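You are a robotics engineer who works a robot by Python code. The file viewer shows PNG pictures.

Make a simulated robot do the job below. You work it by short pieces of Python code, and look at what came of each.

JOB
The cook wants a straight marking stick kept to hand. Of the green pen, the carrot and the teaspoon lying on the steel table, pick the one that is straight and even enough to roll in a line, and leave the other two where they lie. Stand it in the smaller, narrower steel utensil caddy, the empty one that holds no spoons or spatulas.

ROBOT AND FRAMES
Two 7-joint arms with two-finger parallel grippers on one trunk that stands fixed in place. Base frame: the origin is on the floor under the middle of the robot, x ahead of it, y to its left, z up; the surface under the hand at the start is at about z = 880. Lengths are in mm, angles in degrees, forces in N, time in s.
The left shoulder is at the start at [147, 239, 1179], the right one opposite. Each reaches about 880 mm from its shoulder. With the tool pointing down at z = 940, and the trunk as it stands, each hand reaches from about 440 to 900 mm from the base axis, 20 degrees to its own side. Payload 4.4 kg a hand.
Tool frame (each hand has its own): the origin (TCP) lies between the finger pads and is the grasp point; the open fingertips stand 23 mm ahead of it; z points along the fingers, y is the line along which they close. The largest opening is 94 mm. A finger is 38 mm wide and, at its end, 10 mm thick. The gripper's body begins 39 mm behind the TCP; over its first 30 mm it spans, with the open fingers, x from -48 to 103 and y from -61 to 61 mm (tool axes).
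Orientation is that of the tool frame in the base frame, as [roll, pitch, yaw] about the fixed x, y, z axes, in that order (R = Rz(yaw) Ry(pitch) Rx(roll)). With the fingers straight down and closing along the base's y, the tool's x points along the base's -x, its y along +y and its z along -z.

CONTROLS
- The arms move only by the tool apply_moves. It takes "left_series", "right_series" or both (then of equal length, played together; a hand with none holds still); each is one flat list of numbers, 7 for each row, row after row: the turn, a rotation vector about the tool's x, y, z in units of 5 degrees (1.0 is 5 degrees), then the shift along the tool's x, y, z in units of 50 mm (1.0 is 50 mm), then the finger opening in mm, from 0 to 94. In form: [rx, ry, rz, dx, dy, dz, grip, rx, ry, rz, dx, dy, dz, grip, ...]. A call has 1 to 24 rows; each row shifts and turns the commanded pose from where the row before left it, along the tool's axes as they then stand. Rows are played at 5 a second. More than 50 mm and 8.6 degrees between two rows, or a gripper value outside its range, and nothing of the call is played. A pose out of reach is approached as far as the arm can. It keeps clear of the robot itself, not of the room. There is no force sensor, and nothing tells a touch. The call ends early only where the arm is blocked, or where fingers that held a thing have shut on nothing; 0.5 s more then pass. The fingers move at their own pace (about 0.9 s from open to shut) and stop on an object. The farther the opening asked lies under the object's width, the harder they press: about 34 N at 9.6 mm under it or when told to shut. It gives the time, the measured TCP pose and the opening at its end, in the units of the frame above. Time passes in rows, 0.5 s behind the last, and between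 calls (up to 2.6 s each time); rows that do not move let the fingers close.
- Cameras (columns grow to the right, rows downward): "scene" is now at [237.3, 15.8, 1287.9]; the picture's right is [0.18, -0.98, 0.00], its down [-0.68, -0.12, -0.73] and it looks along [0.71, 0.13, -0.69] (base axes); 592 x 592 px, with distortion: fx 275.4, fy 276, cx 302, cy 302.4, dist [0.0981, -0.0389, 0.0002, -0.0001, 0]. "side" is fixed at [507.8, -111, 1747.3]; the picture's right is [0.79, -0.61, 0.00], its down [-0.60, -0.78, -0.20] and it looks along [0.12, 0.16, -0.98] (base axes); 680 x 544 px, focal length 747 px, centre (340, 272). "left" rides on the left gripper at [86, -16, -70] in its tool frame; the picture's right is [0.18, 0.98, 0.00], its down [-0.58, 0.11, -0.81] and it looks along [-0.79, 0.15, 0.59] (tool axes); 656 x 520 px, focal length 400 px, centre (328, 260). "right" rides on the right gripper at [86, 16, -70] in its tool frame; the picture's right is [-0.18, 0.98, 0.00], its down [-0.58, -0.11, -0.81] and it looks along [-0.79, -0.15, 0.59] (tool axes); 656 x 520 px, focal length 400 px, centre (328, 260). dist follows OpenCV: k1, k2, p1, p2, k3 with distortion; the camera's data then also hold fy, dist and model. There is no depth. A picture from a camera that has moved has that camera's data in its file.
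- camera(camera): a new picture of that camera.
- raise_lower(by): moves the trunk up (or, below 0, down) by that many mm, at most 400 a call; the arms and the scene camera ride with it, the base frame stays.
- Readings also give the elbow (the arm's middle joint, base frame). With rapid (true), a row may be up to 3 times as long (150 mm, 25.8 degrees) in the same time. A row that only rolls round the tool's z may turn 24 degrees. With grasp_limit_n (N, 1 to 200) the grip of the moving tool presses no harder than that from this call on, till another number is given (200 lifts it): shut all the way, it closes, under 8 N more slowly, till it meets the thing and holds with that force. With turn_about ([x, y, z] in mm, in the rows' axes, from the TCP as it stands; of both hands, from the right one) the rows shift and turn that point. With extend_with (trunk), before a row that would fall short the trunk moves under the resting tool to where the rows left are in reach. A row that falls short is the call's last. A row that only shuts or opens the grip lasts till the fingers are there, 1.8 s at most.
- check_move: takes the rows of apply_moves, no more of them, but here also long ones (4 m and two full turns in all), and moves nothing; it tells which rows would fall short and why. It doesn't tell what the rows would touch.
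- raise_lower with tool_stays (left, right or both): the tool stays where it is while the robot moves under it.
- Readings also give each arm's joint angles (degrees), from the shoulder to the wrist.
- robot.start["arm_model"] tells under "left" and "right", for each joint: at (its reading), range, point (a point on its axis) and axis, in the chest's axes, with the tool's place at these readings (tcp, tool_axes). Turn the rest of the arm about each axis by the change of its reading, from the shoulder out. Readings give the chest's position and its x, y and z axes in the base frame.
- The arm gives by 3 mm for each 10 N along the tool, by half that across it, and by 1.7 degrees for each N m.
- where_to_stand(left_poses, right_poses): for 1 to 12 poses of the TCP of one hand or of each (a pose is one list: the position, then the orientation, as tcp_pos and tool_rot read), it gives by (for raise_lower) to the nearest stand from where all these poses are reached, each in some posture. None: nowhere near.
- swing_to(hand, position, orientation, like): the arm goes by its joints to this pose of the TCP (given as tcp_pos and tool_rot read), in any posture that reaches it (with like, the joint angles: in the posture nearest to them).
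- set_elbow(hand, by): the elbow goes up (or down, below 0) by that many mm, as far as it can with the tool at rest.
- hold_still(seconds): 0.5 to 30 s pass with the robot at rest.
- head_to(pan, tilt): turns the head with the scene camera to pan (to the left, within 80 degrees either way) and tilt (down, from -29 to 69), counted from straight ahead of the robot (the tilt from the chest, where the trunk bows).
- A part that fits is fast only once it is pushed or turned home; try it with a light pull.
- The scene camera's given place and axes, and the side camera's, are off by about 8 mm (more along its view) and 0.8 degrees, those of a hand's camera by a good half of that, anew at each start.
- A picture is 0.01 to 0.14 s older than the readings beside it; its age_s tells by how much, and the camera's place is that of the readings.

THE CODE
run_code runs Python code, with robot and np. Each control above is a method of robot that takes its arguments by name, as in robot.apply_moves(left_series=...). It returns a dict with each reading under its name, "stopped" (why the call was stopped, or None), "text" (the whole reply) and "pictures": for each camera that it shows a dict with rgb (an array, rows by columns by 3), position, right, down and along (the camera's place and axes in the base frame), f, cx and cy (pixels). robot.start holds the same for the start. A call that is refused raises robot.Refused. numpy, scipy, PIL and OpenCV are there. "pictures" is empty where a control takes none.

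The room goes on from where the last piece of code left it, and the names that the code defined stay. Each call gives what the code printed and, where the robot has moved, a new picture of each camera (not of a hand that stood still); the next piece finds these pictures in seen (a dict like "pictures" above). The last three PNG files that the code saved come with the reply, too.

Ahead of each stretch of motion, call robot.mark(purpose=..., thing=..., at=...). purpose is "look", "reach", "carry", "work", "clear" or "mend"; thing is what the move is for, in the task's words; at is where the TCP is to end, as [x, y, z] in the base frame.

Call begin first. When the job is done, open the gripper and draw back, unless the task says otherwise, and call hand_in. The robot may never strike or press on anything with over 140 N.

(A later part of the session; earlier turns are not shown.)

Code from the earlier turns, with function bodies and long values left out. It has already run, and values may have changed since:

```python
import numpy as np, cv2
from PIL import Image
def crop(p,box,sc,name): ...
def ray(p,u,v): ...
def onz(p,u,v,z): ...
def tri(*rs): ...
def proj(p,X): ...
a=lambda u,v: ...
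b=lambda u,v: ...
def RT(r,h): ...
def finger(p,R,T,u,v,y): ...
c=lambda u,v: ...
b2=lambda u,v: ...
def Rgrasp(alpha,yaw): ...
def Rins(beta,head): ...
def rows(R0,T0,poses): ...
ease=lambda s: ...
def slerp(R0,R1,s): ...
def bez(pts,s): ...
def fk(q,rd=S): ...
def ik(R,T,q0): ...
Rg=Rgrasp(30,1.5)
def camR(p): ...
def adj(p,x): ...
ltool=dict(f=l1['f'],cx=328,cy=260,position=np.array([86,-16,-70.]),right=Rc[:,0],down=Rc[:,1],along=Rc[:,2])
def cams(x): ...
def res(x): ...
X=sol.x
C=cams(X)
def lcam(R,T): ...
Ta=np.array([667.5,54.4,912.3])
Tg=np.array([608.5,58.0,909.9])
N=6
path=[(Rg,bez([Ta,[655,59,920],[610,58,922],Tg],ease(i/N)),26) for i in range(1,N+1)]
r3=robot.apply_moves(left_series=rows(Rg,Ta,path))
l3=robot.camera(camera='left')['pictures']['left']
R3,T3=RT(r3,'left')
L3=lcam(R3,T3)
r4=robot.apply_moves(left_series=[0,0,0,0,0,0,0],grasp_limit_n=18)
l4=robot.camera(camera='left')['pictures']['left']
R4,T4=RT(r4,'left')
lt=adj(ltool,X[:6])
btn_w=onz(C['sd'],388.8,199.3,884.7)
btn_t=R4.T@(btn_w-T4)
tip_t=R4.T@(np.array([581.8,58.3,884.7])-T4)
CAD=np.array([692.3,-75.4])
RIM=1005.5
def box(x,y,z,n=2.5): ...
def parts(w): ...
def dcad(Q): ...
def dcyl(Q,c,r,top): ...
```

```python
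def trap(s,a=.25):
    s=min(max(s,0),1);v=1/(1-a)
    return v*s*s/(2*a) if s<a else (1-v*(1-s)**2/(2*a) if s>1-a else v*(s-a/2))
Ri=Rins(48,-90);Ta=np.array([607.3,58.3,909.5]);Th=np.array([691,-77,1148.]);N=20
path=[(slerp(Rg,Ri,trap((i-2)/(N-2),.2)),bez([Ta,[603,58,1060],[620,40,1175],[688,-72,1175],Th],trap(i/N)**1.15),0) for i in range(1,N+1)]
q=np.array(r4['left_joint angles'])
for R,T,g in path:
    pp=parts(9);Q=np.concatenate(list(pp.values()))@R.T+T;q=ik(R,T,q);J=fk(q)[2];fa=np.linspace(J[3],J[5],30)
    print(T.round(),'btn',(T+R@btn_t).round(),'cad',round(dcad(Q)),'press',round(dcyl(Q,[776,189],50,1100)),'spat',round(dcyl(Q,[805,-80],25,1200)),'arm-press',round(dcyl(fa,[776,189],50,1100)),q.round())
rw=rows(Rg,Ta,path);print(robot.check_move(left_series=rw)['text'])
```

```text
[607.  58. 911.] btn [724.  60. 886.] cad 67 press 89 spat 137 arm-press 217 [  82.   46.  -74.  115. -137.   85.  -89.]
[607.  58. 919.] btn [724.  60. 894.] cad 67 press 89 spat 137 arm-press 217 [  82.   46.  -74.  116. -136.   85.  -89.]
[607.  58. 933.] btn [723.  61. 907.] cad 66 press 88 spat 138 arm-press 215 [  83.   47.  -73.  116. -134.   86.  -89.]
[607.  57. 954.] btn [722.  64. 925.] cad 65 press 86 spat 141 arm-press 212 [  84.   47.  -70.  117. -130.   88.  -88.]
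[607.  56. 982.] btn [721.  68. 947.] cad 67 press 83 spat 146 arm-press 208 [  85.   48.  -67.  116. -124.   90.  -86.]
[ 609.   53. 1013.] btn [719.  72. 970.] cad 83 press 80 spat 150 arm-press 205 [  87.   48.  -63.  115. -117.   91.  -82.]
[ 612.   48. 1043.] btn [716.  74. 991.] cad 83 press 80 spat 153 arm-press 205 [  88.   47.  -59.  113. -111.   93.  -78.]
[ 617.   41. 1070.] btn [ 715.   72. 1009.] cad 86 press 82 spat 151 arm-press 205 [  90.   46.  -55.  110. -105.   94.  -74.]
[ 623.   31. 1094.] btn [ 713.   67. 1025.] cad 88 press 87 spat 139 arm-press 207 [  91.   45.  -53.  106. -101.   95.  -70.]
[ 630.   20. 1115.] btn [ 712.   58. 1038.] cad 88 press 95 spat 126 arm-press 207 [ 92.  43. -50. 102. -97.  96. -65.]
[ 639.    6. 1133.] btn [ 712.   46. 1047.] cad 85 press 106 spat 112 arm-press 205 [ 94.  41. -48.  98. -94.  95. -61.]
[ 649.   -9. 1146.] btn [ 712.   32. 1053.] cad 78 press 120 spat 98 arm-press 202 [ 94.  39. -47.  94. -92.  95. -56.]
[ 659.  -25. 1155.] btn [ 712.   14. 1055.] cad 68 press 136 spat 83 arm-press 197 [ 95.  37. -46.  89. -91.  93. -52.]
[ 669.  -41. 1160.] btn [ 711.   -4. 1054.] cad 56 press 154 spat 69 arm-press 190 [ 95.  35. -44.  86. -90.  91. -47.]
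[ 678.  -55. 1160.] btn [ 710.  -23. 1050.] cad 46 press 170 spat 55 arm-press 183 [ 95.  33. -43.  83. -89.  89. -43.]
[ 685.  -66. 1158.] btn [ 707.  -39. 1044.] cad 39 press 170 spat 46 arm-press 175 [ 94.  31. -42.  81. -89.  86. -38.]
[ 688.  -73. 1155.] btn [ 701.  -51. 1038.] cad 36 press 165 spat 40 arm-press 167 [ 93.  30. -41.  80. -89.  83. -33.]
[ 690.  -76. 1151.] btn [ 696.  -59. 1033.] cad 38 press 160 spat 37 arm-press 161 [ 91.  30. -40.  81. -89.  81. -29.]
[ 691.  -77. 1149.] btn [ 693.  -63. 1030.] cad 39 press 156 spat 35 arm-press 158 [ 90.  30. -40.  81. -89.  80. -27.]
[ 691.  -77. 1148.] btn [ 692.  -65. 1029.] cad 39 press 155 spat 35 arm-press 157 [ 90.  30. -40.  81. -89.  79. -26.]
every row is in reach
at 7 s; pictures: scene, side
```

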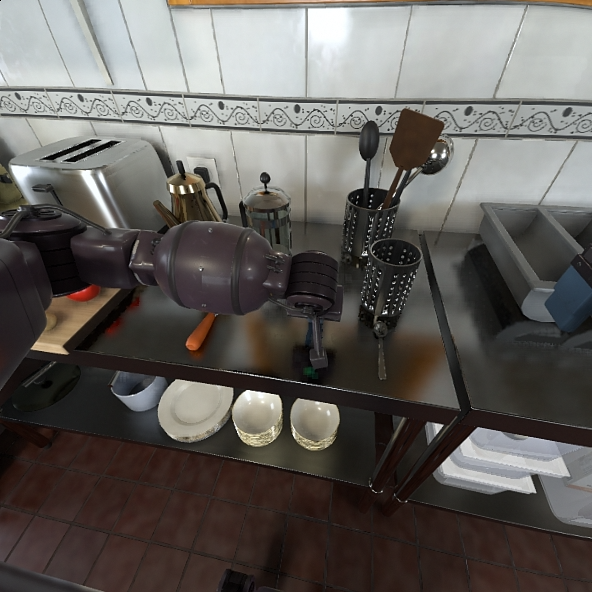

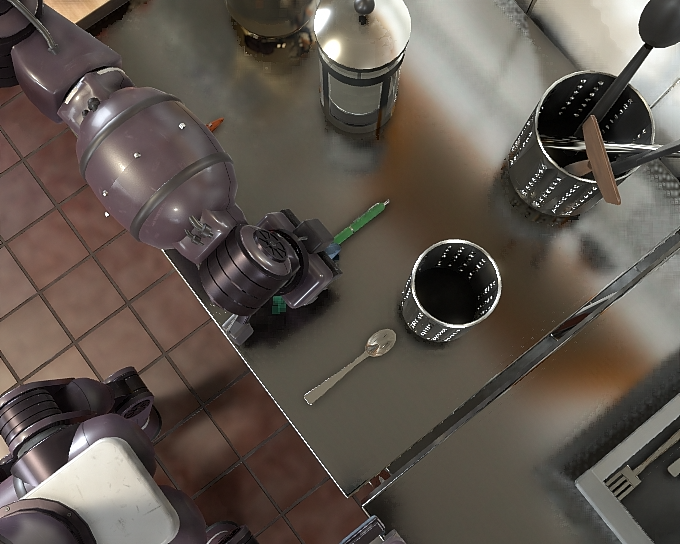

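```python
robot.mark(purpose='carry',thing='green pen',at=[691,-77,1004])
r5=robot.apply_moves(left_series=rw);print(r5['text'])
```

```text
t: 11.6
left_tcp_pos: [692.3, -75.4, 1149.3]
left_tool_rot: [-180.0, -42.3, -89.9]
left_gripper_width: 8.3
left_joint angles: [89.7, 29.7, -39.1, 81.3, -89.5, 79.5, -25.8]
left_elbow: [515.3, 289.3, 1116.2]
right_tcp_pos: [466.7, -250.1, 1109.0]
right_tool_rot: [180.0, 0.0, -180.0]
right_gripper_width: 94.0
right_joint angles: [67.6, 76.6, -27.3, 134.5, -77.5, 107.4, -106.1]
right_elbow: [346.9, -556.8, 1164.6]
left joints allow a turn about the tool's z of: [140.0, -200.0]
trunk travel left (down, up): [-179.0, 209.0]
chest position: [101.1, 0.6, 1172.7]
chest axes: [[0.9617, 0.0, -0.274], [0.0, 1.0, 0.0], [0.274, 0.0, 0.9617]]
head pan, tilt: [10.1, 43.5]
at 12 s; pictures: scene, left, side
```

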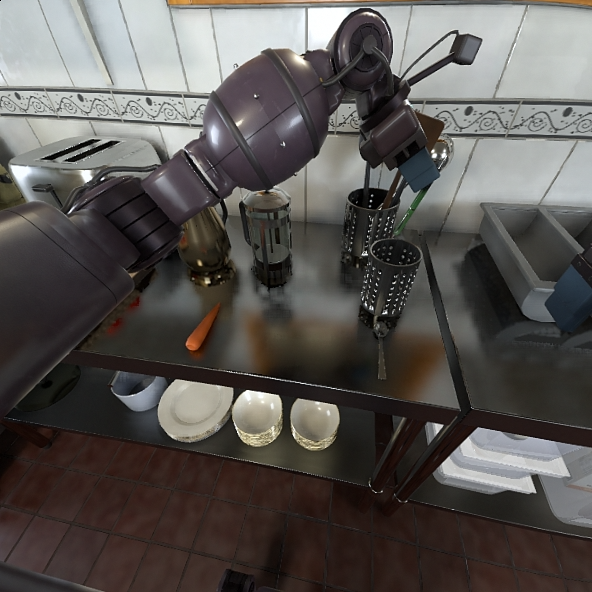

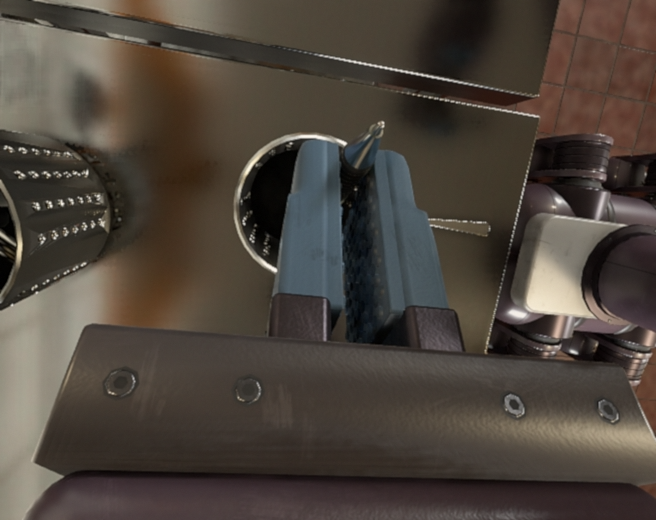

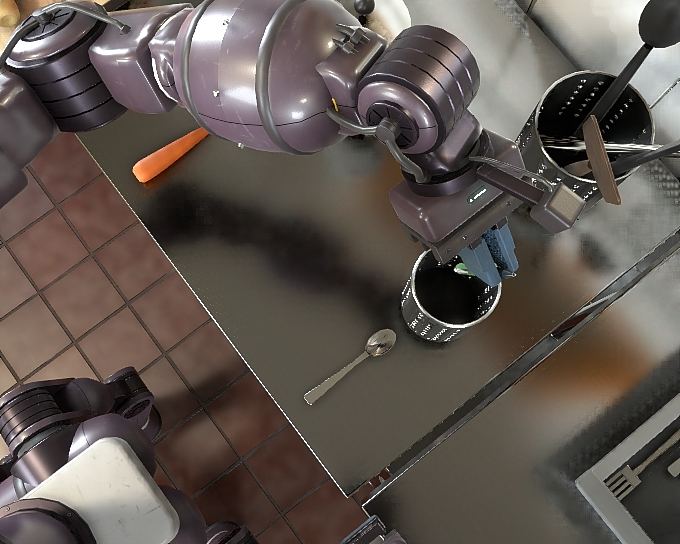

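```python
from PIL import ImageDraw
P5=dict(seen);R5,T5=RT(r5,'left')
def overlay(p,cam,box,sc,name,pts):
    im=Image.fromarray(np.asarray(p['rgb']).astype(np.uint8)).crop(box);im=im.resize((im.width*sc,im.height*sc),Image.BICUBIC);d=ImageDraw.Draw(im)
    for u,v in proj(cam,pts):
        x,y=(u-box[0])*sc,(v-box[1])*sc;d.ellipse((x-2,y-2,x+2,y+2),fill=(255,0,0))
    im.save(name)
th=np.linspace(0,2*np.pi,36,endpoint=False);rim=np.c_[CAD[0]+46*np.cos(th),CAD[1]+46*np.sin(th),np.full(36,RIM)]
pts=np.r_[rim,[T5+R5@btn_t,T5+R5@tip_t]]
overlay(P5['left'],lcam(R5,T5),(215,105,405,295),5,'a.png',pts)
overlay(P5['side'],C['sd'],(390,215,540,355),7,'b.png',pts)
overlay(P5['scene'],adj(P5['scene'],X[12:18]),(350,150,460,280),8,'c.png',pts)
```

```text
at 12 s; pictures: a.png, b.png, c.png
```

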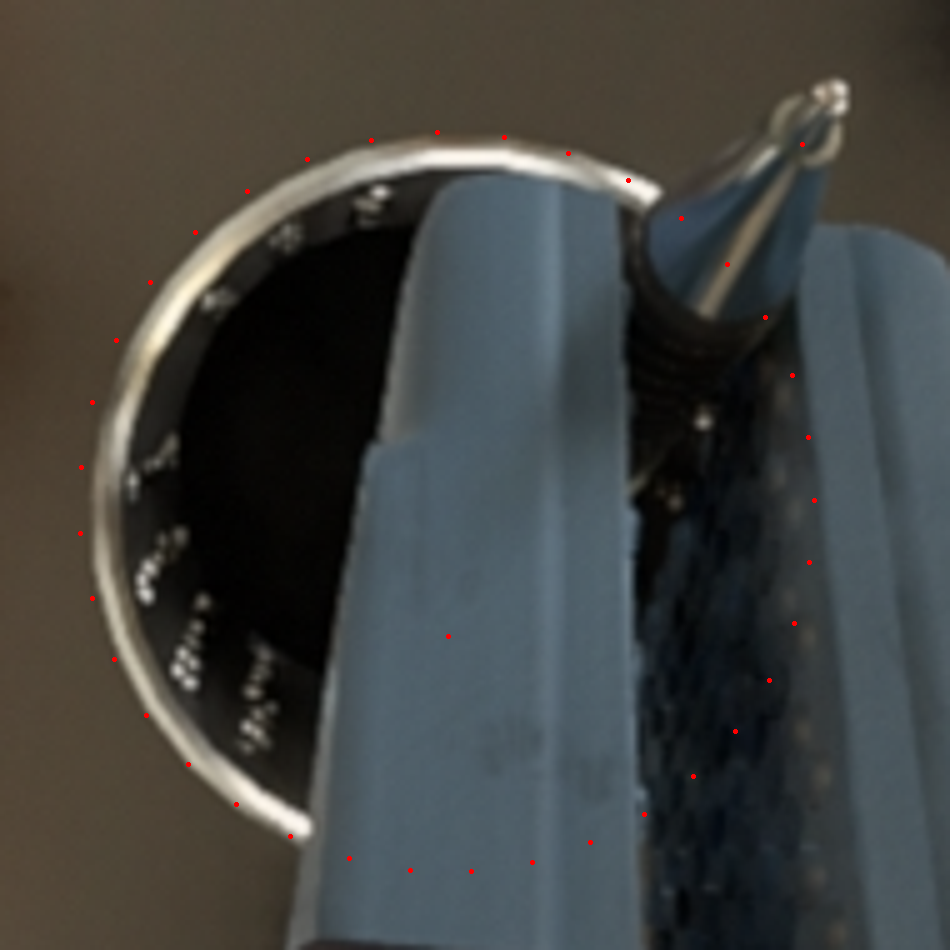

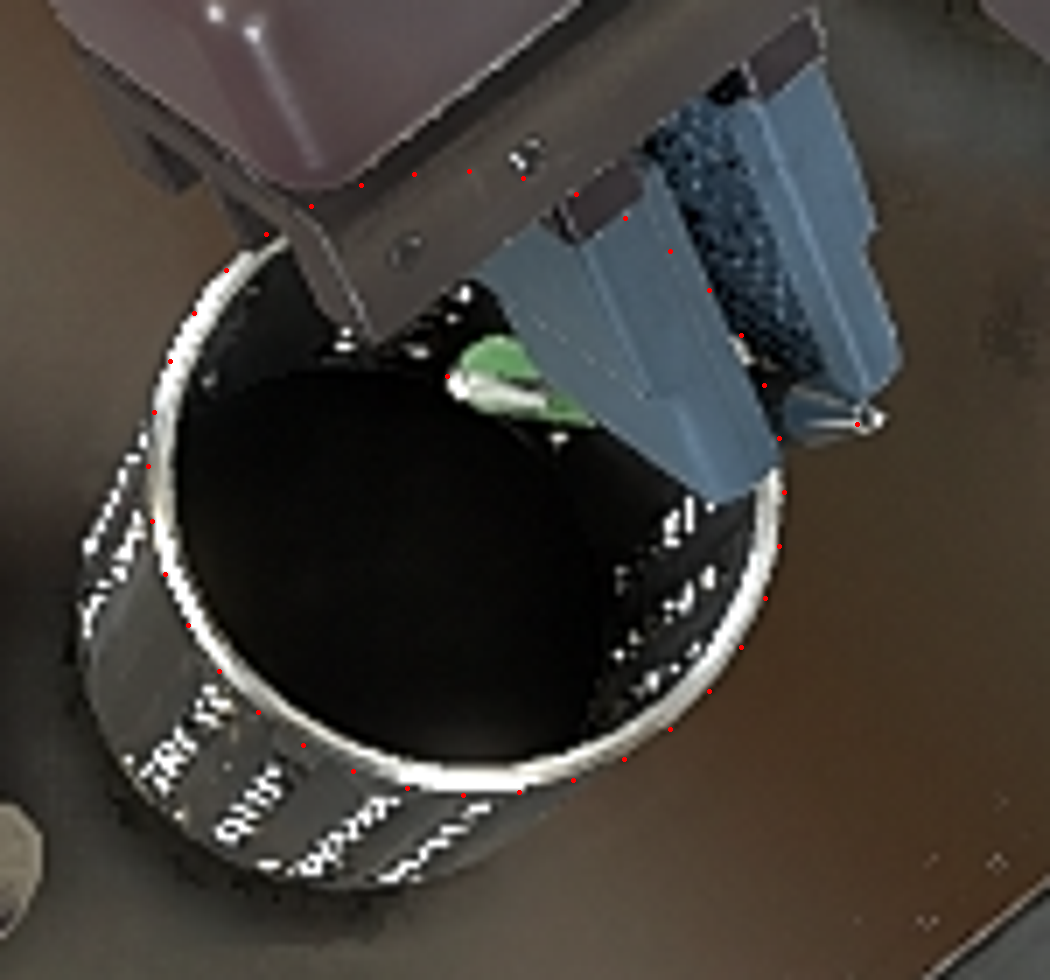

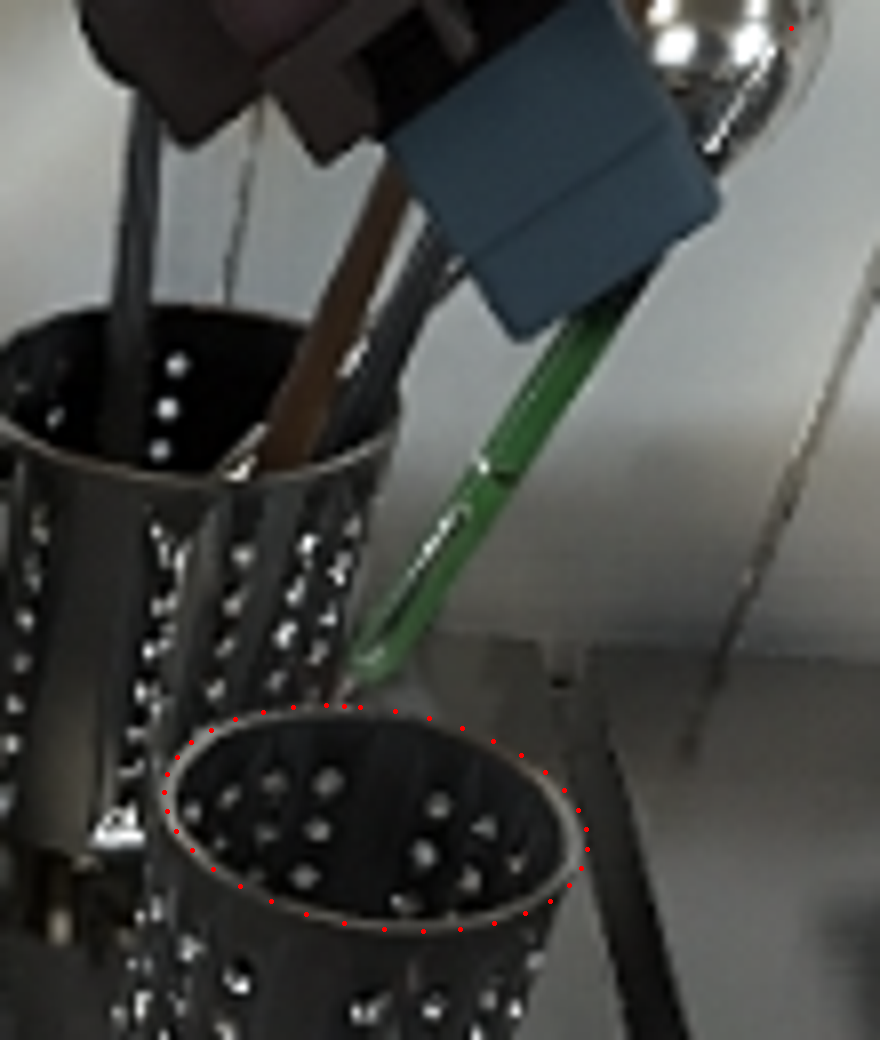

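```python
Ta=np.array([691.7,-76.2,1148.6]);Tf=np.array([690.8,-76.8,1004.]);N=11
path=[(Ri,Ta+(Tf-Ta)*(1-(1-ease(i/N))**1.3),0) for i in range(1,N+1)]
robot.mark(purpose='carry',thing='green pen',at=list(Tf))
r6=robot.apply_moves(left_series=rows(Ri,Ta,path));print(r6['text'])
P6={c:robot.camera(camera=c)['pictures'][c] for c in('left','side','scene')}
R6,T6=RT(r6,'left');print('btn',T6+R6@btn_t,{k:round(dcad(v@R6.T+T6),1) for k,v in parts(16).items()})
overlay(P6['left'],lcam(R6,T6),(120,60,580,360),2,'a.png',rim)
crop(P6['side'],(380,205,530,355),7,'b.png');crop(P6['scene'],(330,200,440,330),8,'c.png')
```

```text
t: 14.2
left_tcp_pos: [690.2, -79.3, 1002.6]
left_tool_rot: [-179.9, -42.2, -90.0]
left_gripper_width: 8.3
left_joint angles: [77.9, 27.5, -43.9, 81.8, -96.0, 70.8, -32.5]
left_elbow: [487.5, 299.9, 1033.8]
right_tcp_pos: [466.7, -250.1, 1109.0]
right_tool_rot: [180.0, 0.0, -180.0]
right_gripper_width: 94.0
right_joint angles: [67.7, 76.7, -27.2, 134.5, -77.4, 107.4, -106.1]
right_elbow: [344.3, -558.5, 1162.5]
left joints allow a turn about the tool's z of: [140.0, -220.0]
trunk travel left (down, up): [-179.0, 209.0]
chest position: [103.1, 0.1, 1171.4]
chest axes: [[0.9614, 0.0, -0.2751], [0.0, 1.0, 0.0], [0.2751, 0.0, 0.9614]]
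head pan, tilt: [10.1, 43.5]
btn [691.42072573 -67.46668383 883.93285123] {'fing': np.float64(3.0), 'body': np.float64(8.5), 'box': np.float64(24.4), 'cam': np.float64(82.7), 'pen': np.float64(11.0)}
at 14 s; pictures: scene, left, side, a.png, b.png, c.png
```

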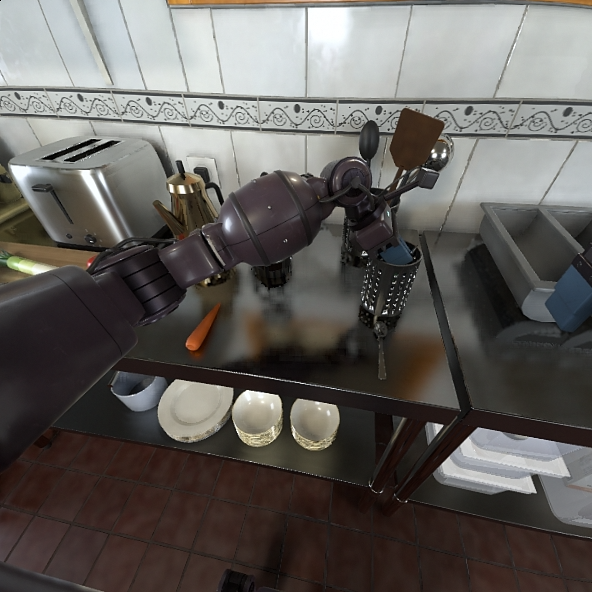

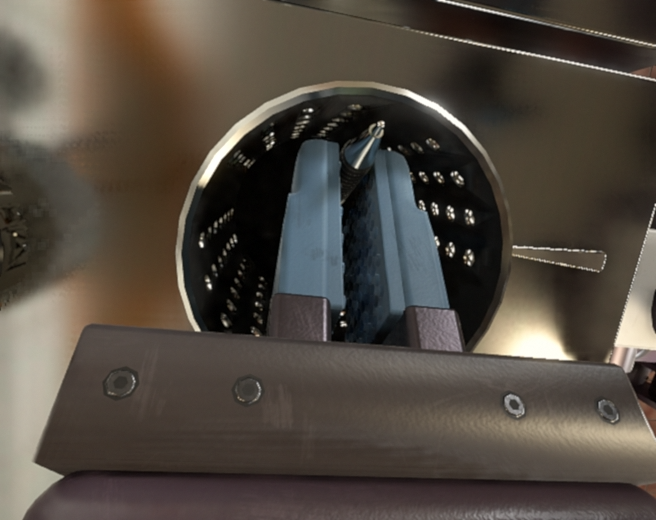

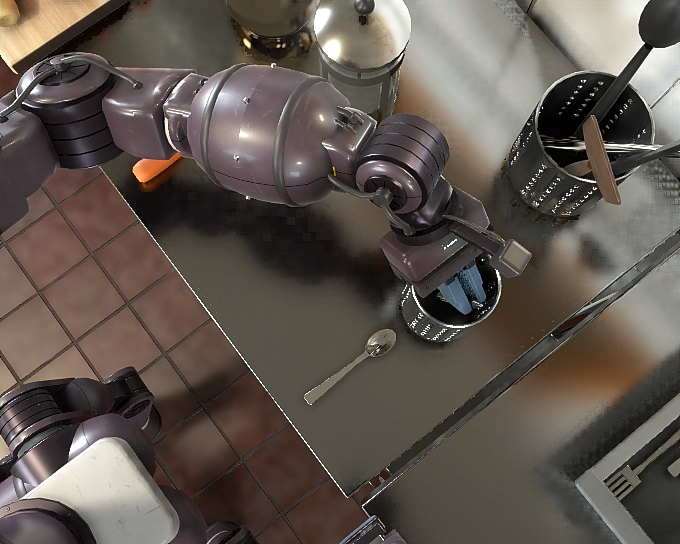

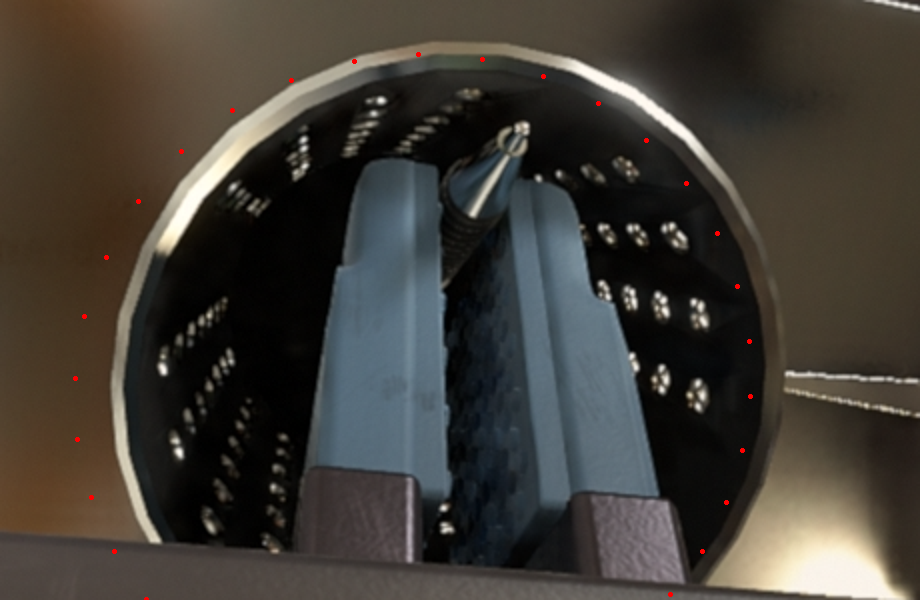

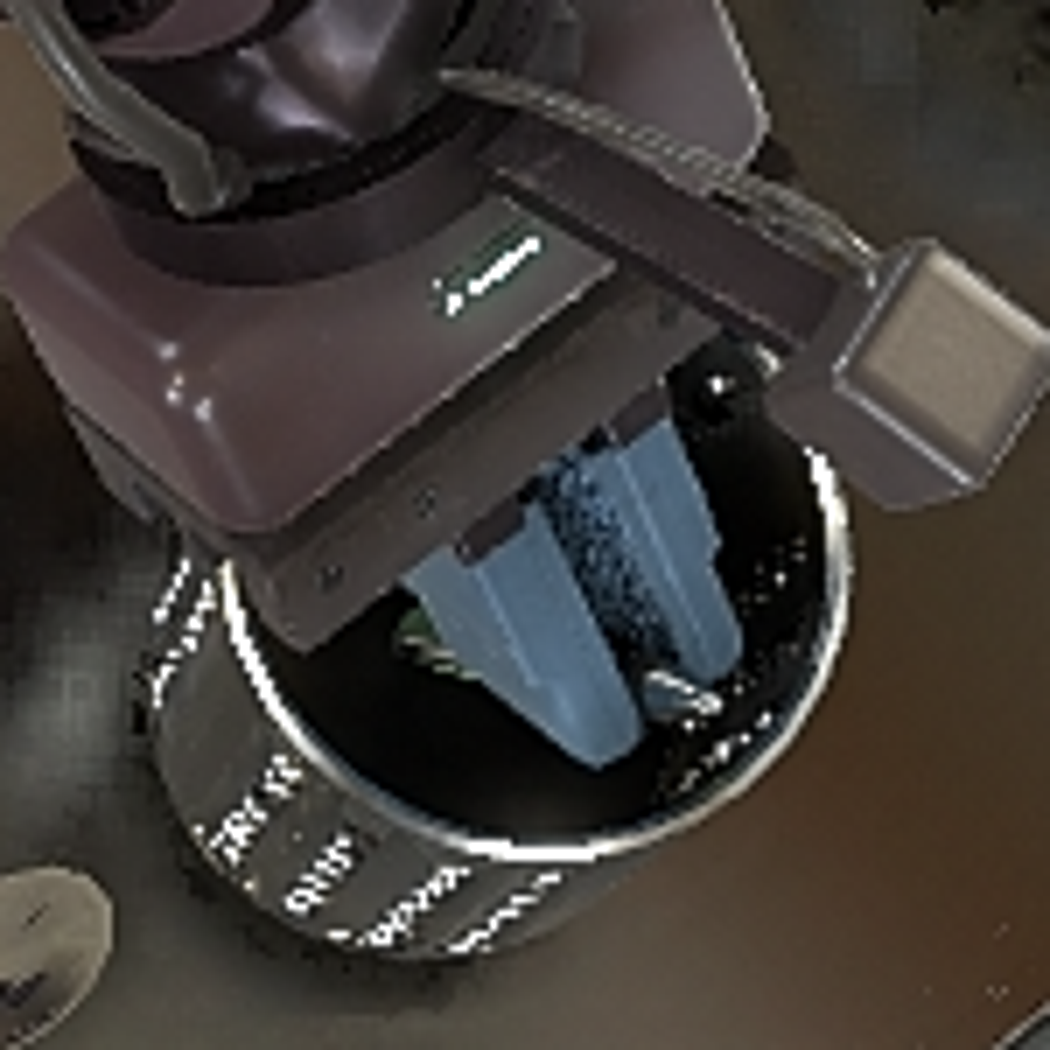

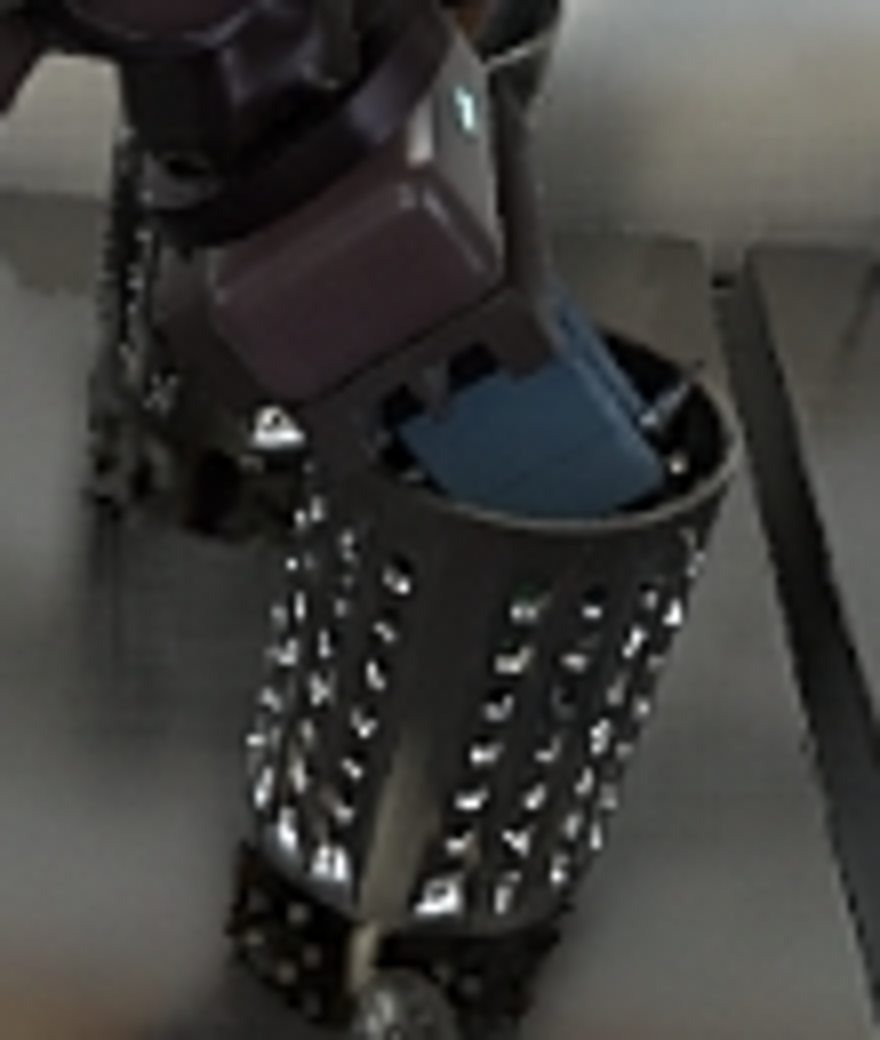

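```python
Ta=np.array([690.5,-78,1003.3]);Te=np.array([630,40,1140.]);N=10
robot.mark(purpose='clear',thing='green pen',at=list(Te))
path=[(Ri,Ta,17),(Ri,Ta,17)]
for i in range(1,N+1):
    T=bez([Ta,[690,-45,1085],Te],ease(i/N));path.append((Ri,T,17 if T[2]<1065 else min(94,path[-1][2]+20)))
print([(p[1].round().tolist(),p[2],round(dcad(np.r_[parts(p[2])['fing'],parts(p[2])['body']]@Ri.T+p[1]))) for p in path])
r7=robot.apply_moves(left_series=rows(Ri,Ta,path));print(r7['text'])
P7={c:robot.camera(camera=c)['pictures'][c] for c in('left','side','scene')}
crop(P7['side'],(380,215,530,355),7,'b.png');crop(P7['scene'],(330,210,440,340),8,'c.png')
```

```text
[([690.0, -78.0, 1003.0], 17, 4), ([690.0, -78.0, 1003.0], 17, 4), ([690.0, -76.0, 1008.0], 17, 6), ([690.0, -71.0, 1020.0], 17, 10), ([688.0, -61.0, 1037.0], 17, 15), ([683.0, -48.0, 1058.0], 17, 23), ([675.0, -32.0, 1078.0], 37, 43), ([665.0, -13.0, 1098.0], 57, 64), ([653.0, 6.0, 1115.0], 77, 87), ([642.0, 23.0, 1128.0], 94, 106), ([633.0, 35.0, 1137.0], 94, 120), ([630.0, 40.0, 1140.0], 94, 125)]
t: 17.4
left_tcp_pos: [631.5, 39.4, 1140.1]
left_tool_rot: [-179.7, -42.0, -90.1]
left_gripper_width: 94.0
left_joint angles: [78.1, 45.0, -32.2, 102.7, -84.2, 82.1, -22.1]
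left_elbow: [473.3, 406.4, 1087.4]
right_tcp_pos: [466.3, -250.1, 1109.3]
right_tool_rot: [180.0, 0.0, -180.0]
right_gripper_width: 94.0
right_joint angles: [67.8, 76.7, -27.2, 134.6, -77.3, 107.4, -106.0]
right_elbow: [346.1, -560.8, 1160.0]
left joints allow a turn about the tool's z of: [150.0, -190.0]
trunk travel left (down, up): [-179.0, 209.0]
chest position: [103.0, 0.1, 1171.1]
chest axes: [[0.9612, 0.0, -0.2759], [0.0, 1.0, 0.0], [0.2759, 0.0, 0.9612]]
head pan, tilt: [10.1, 43.5]
at 17 s; pictures: scene, left, side, b.png, c.png
```

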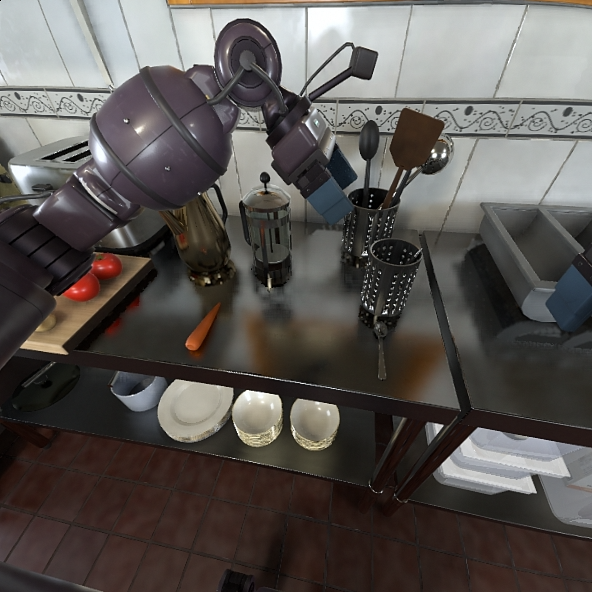

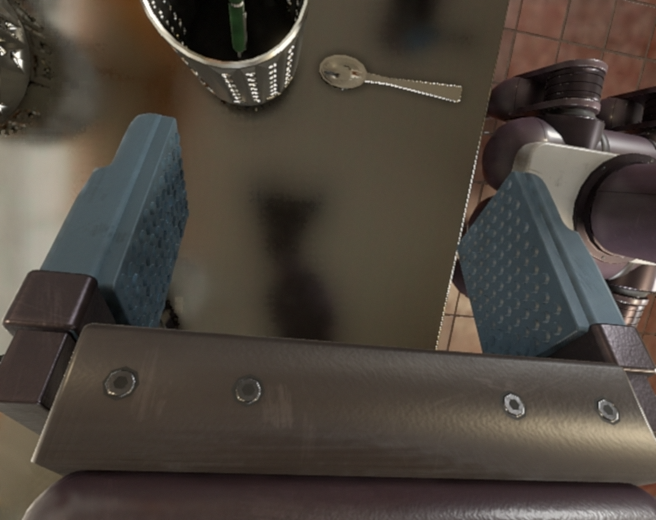

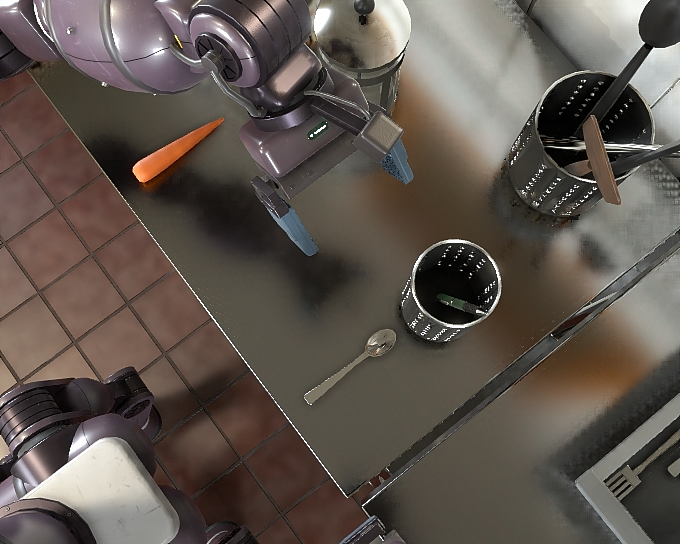

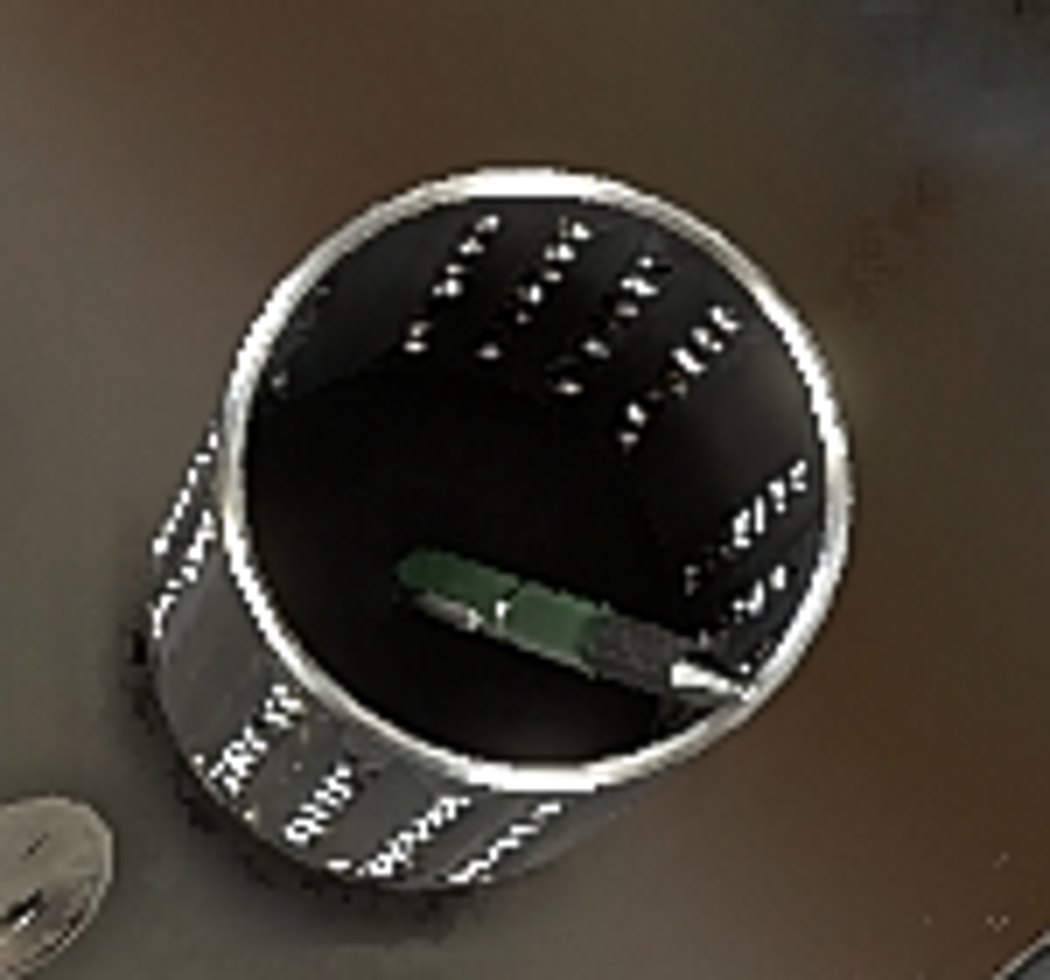

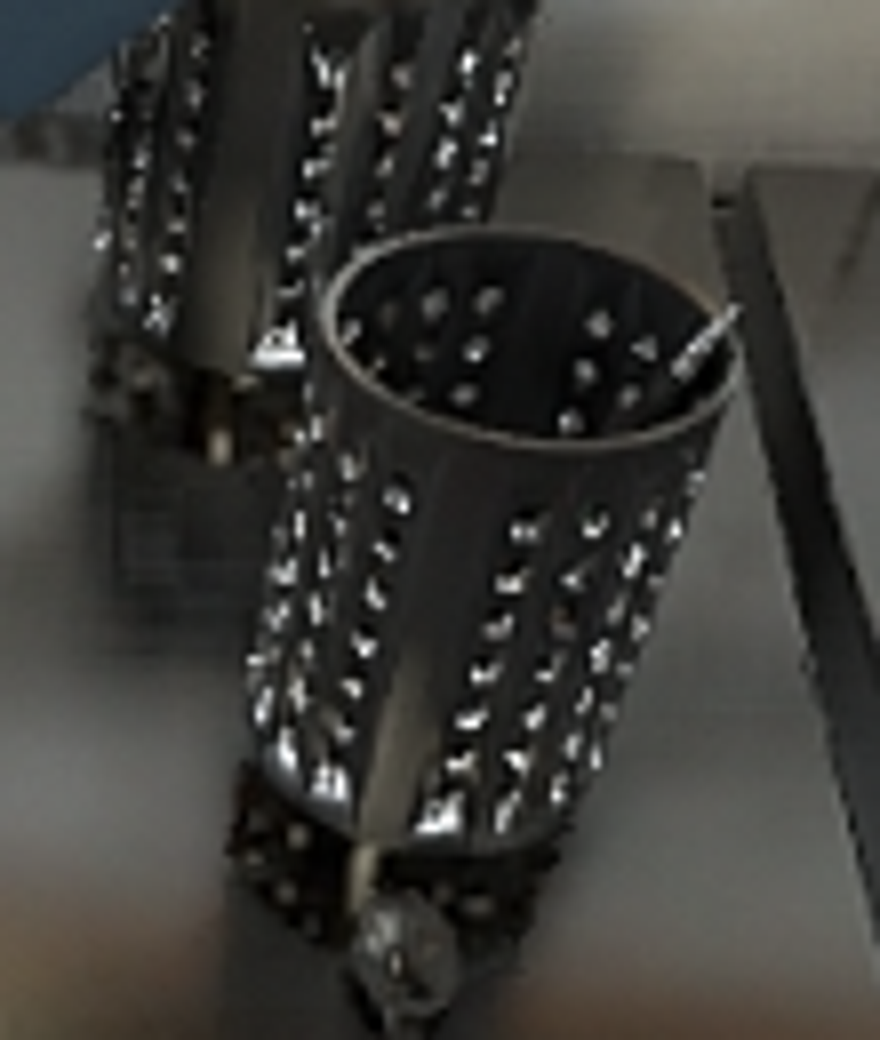

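Request:
hand_in()

```text
Handed in.
```

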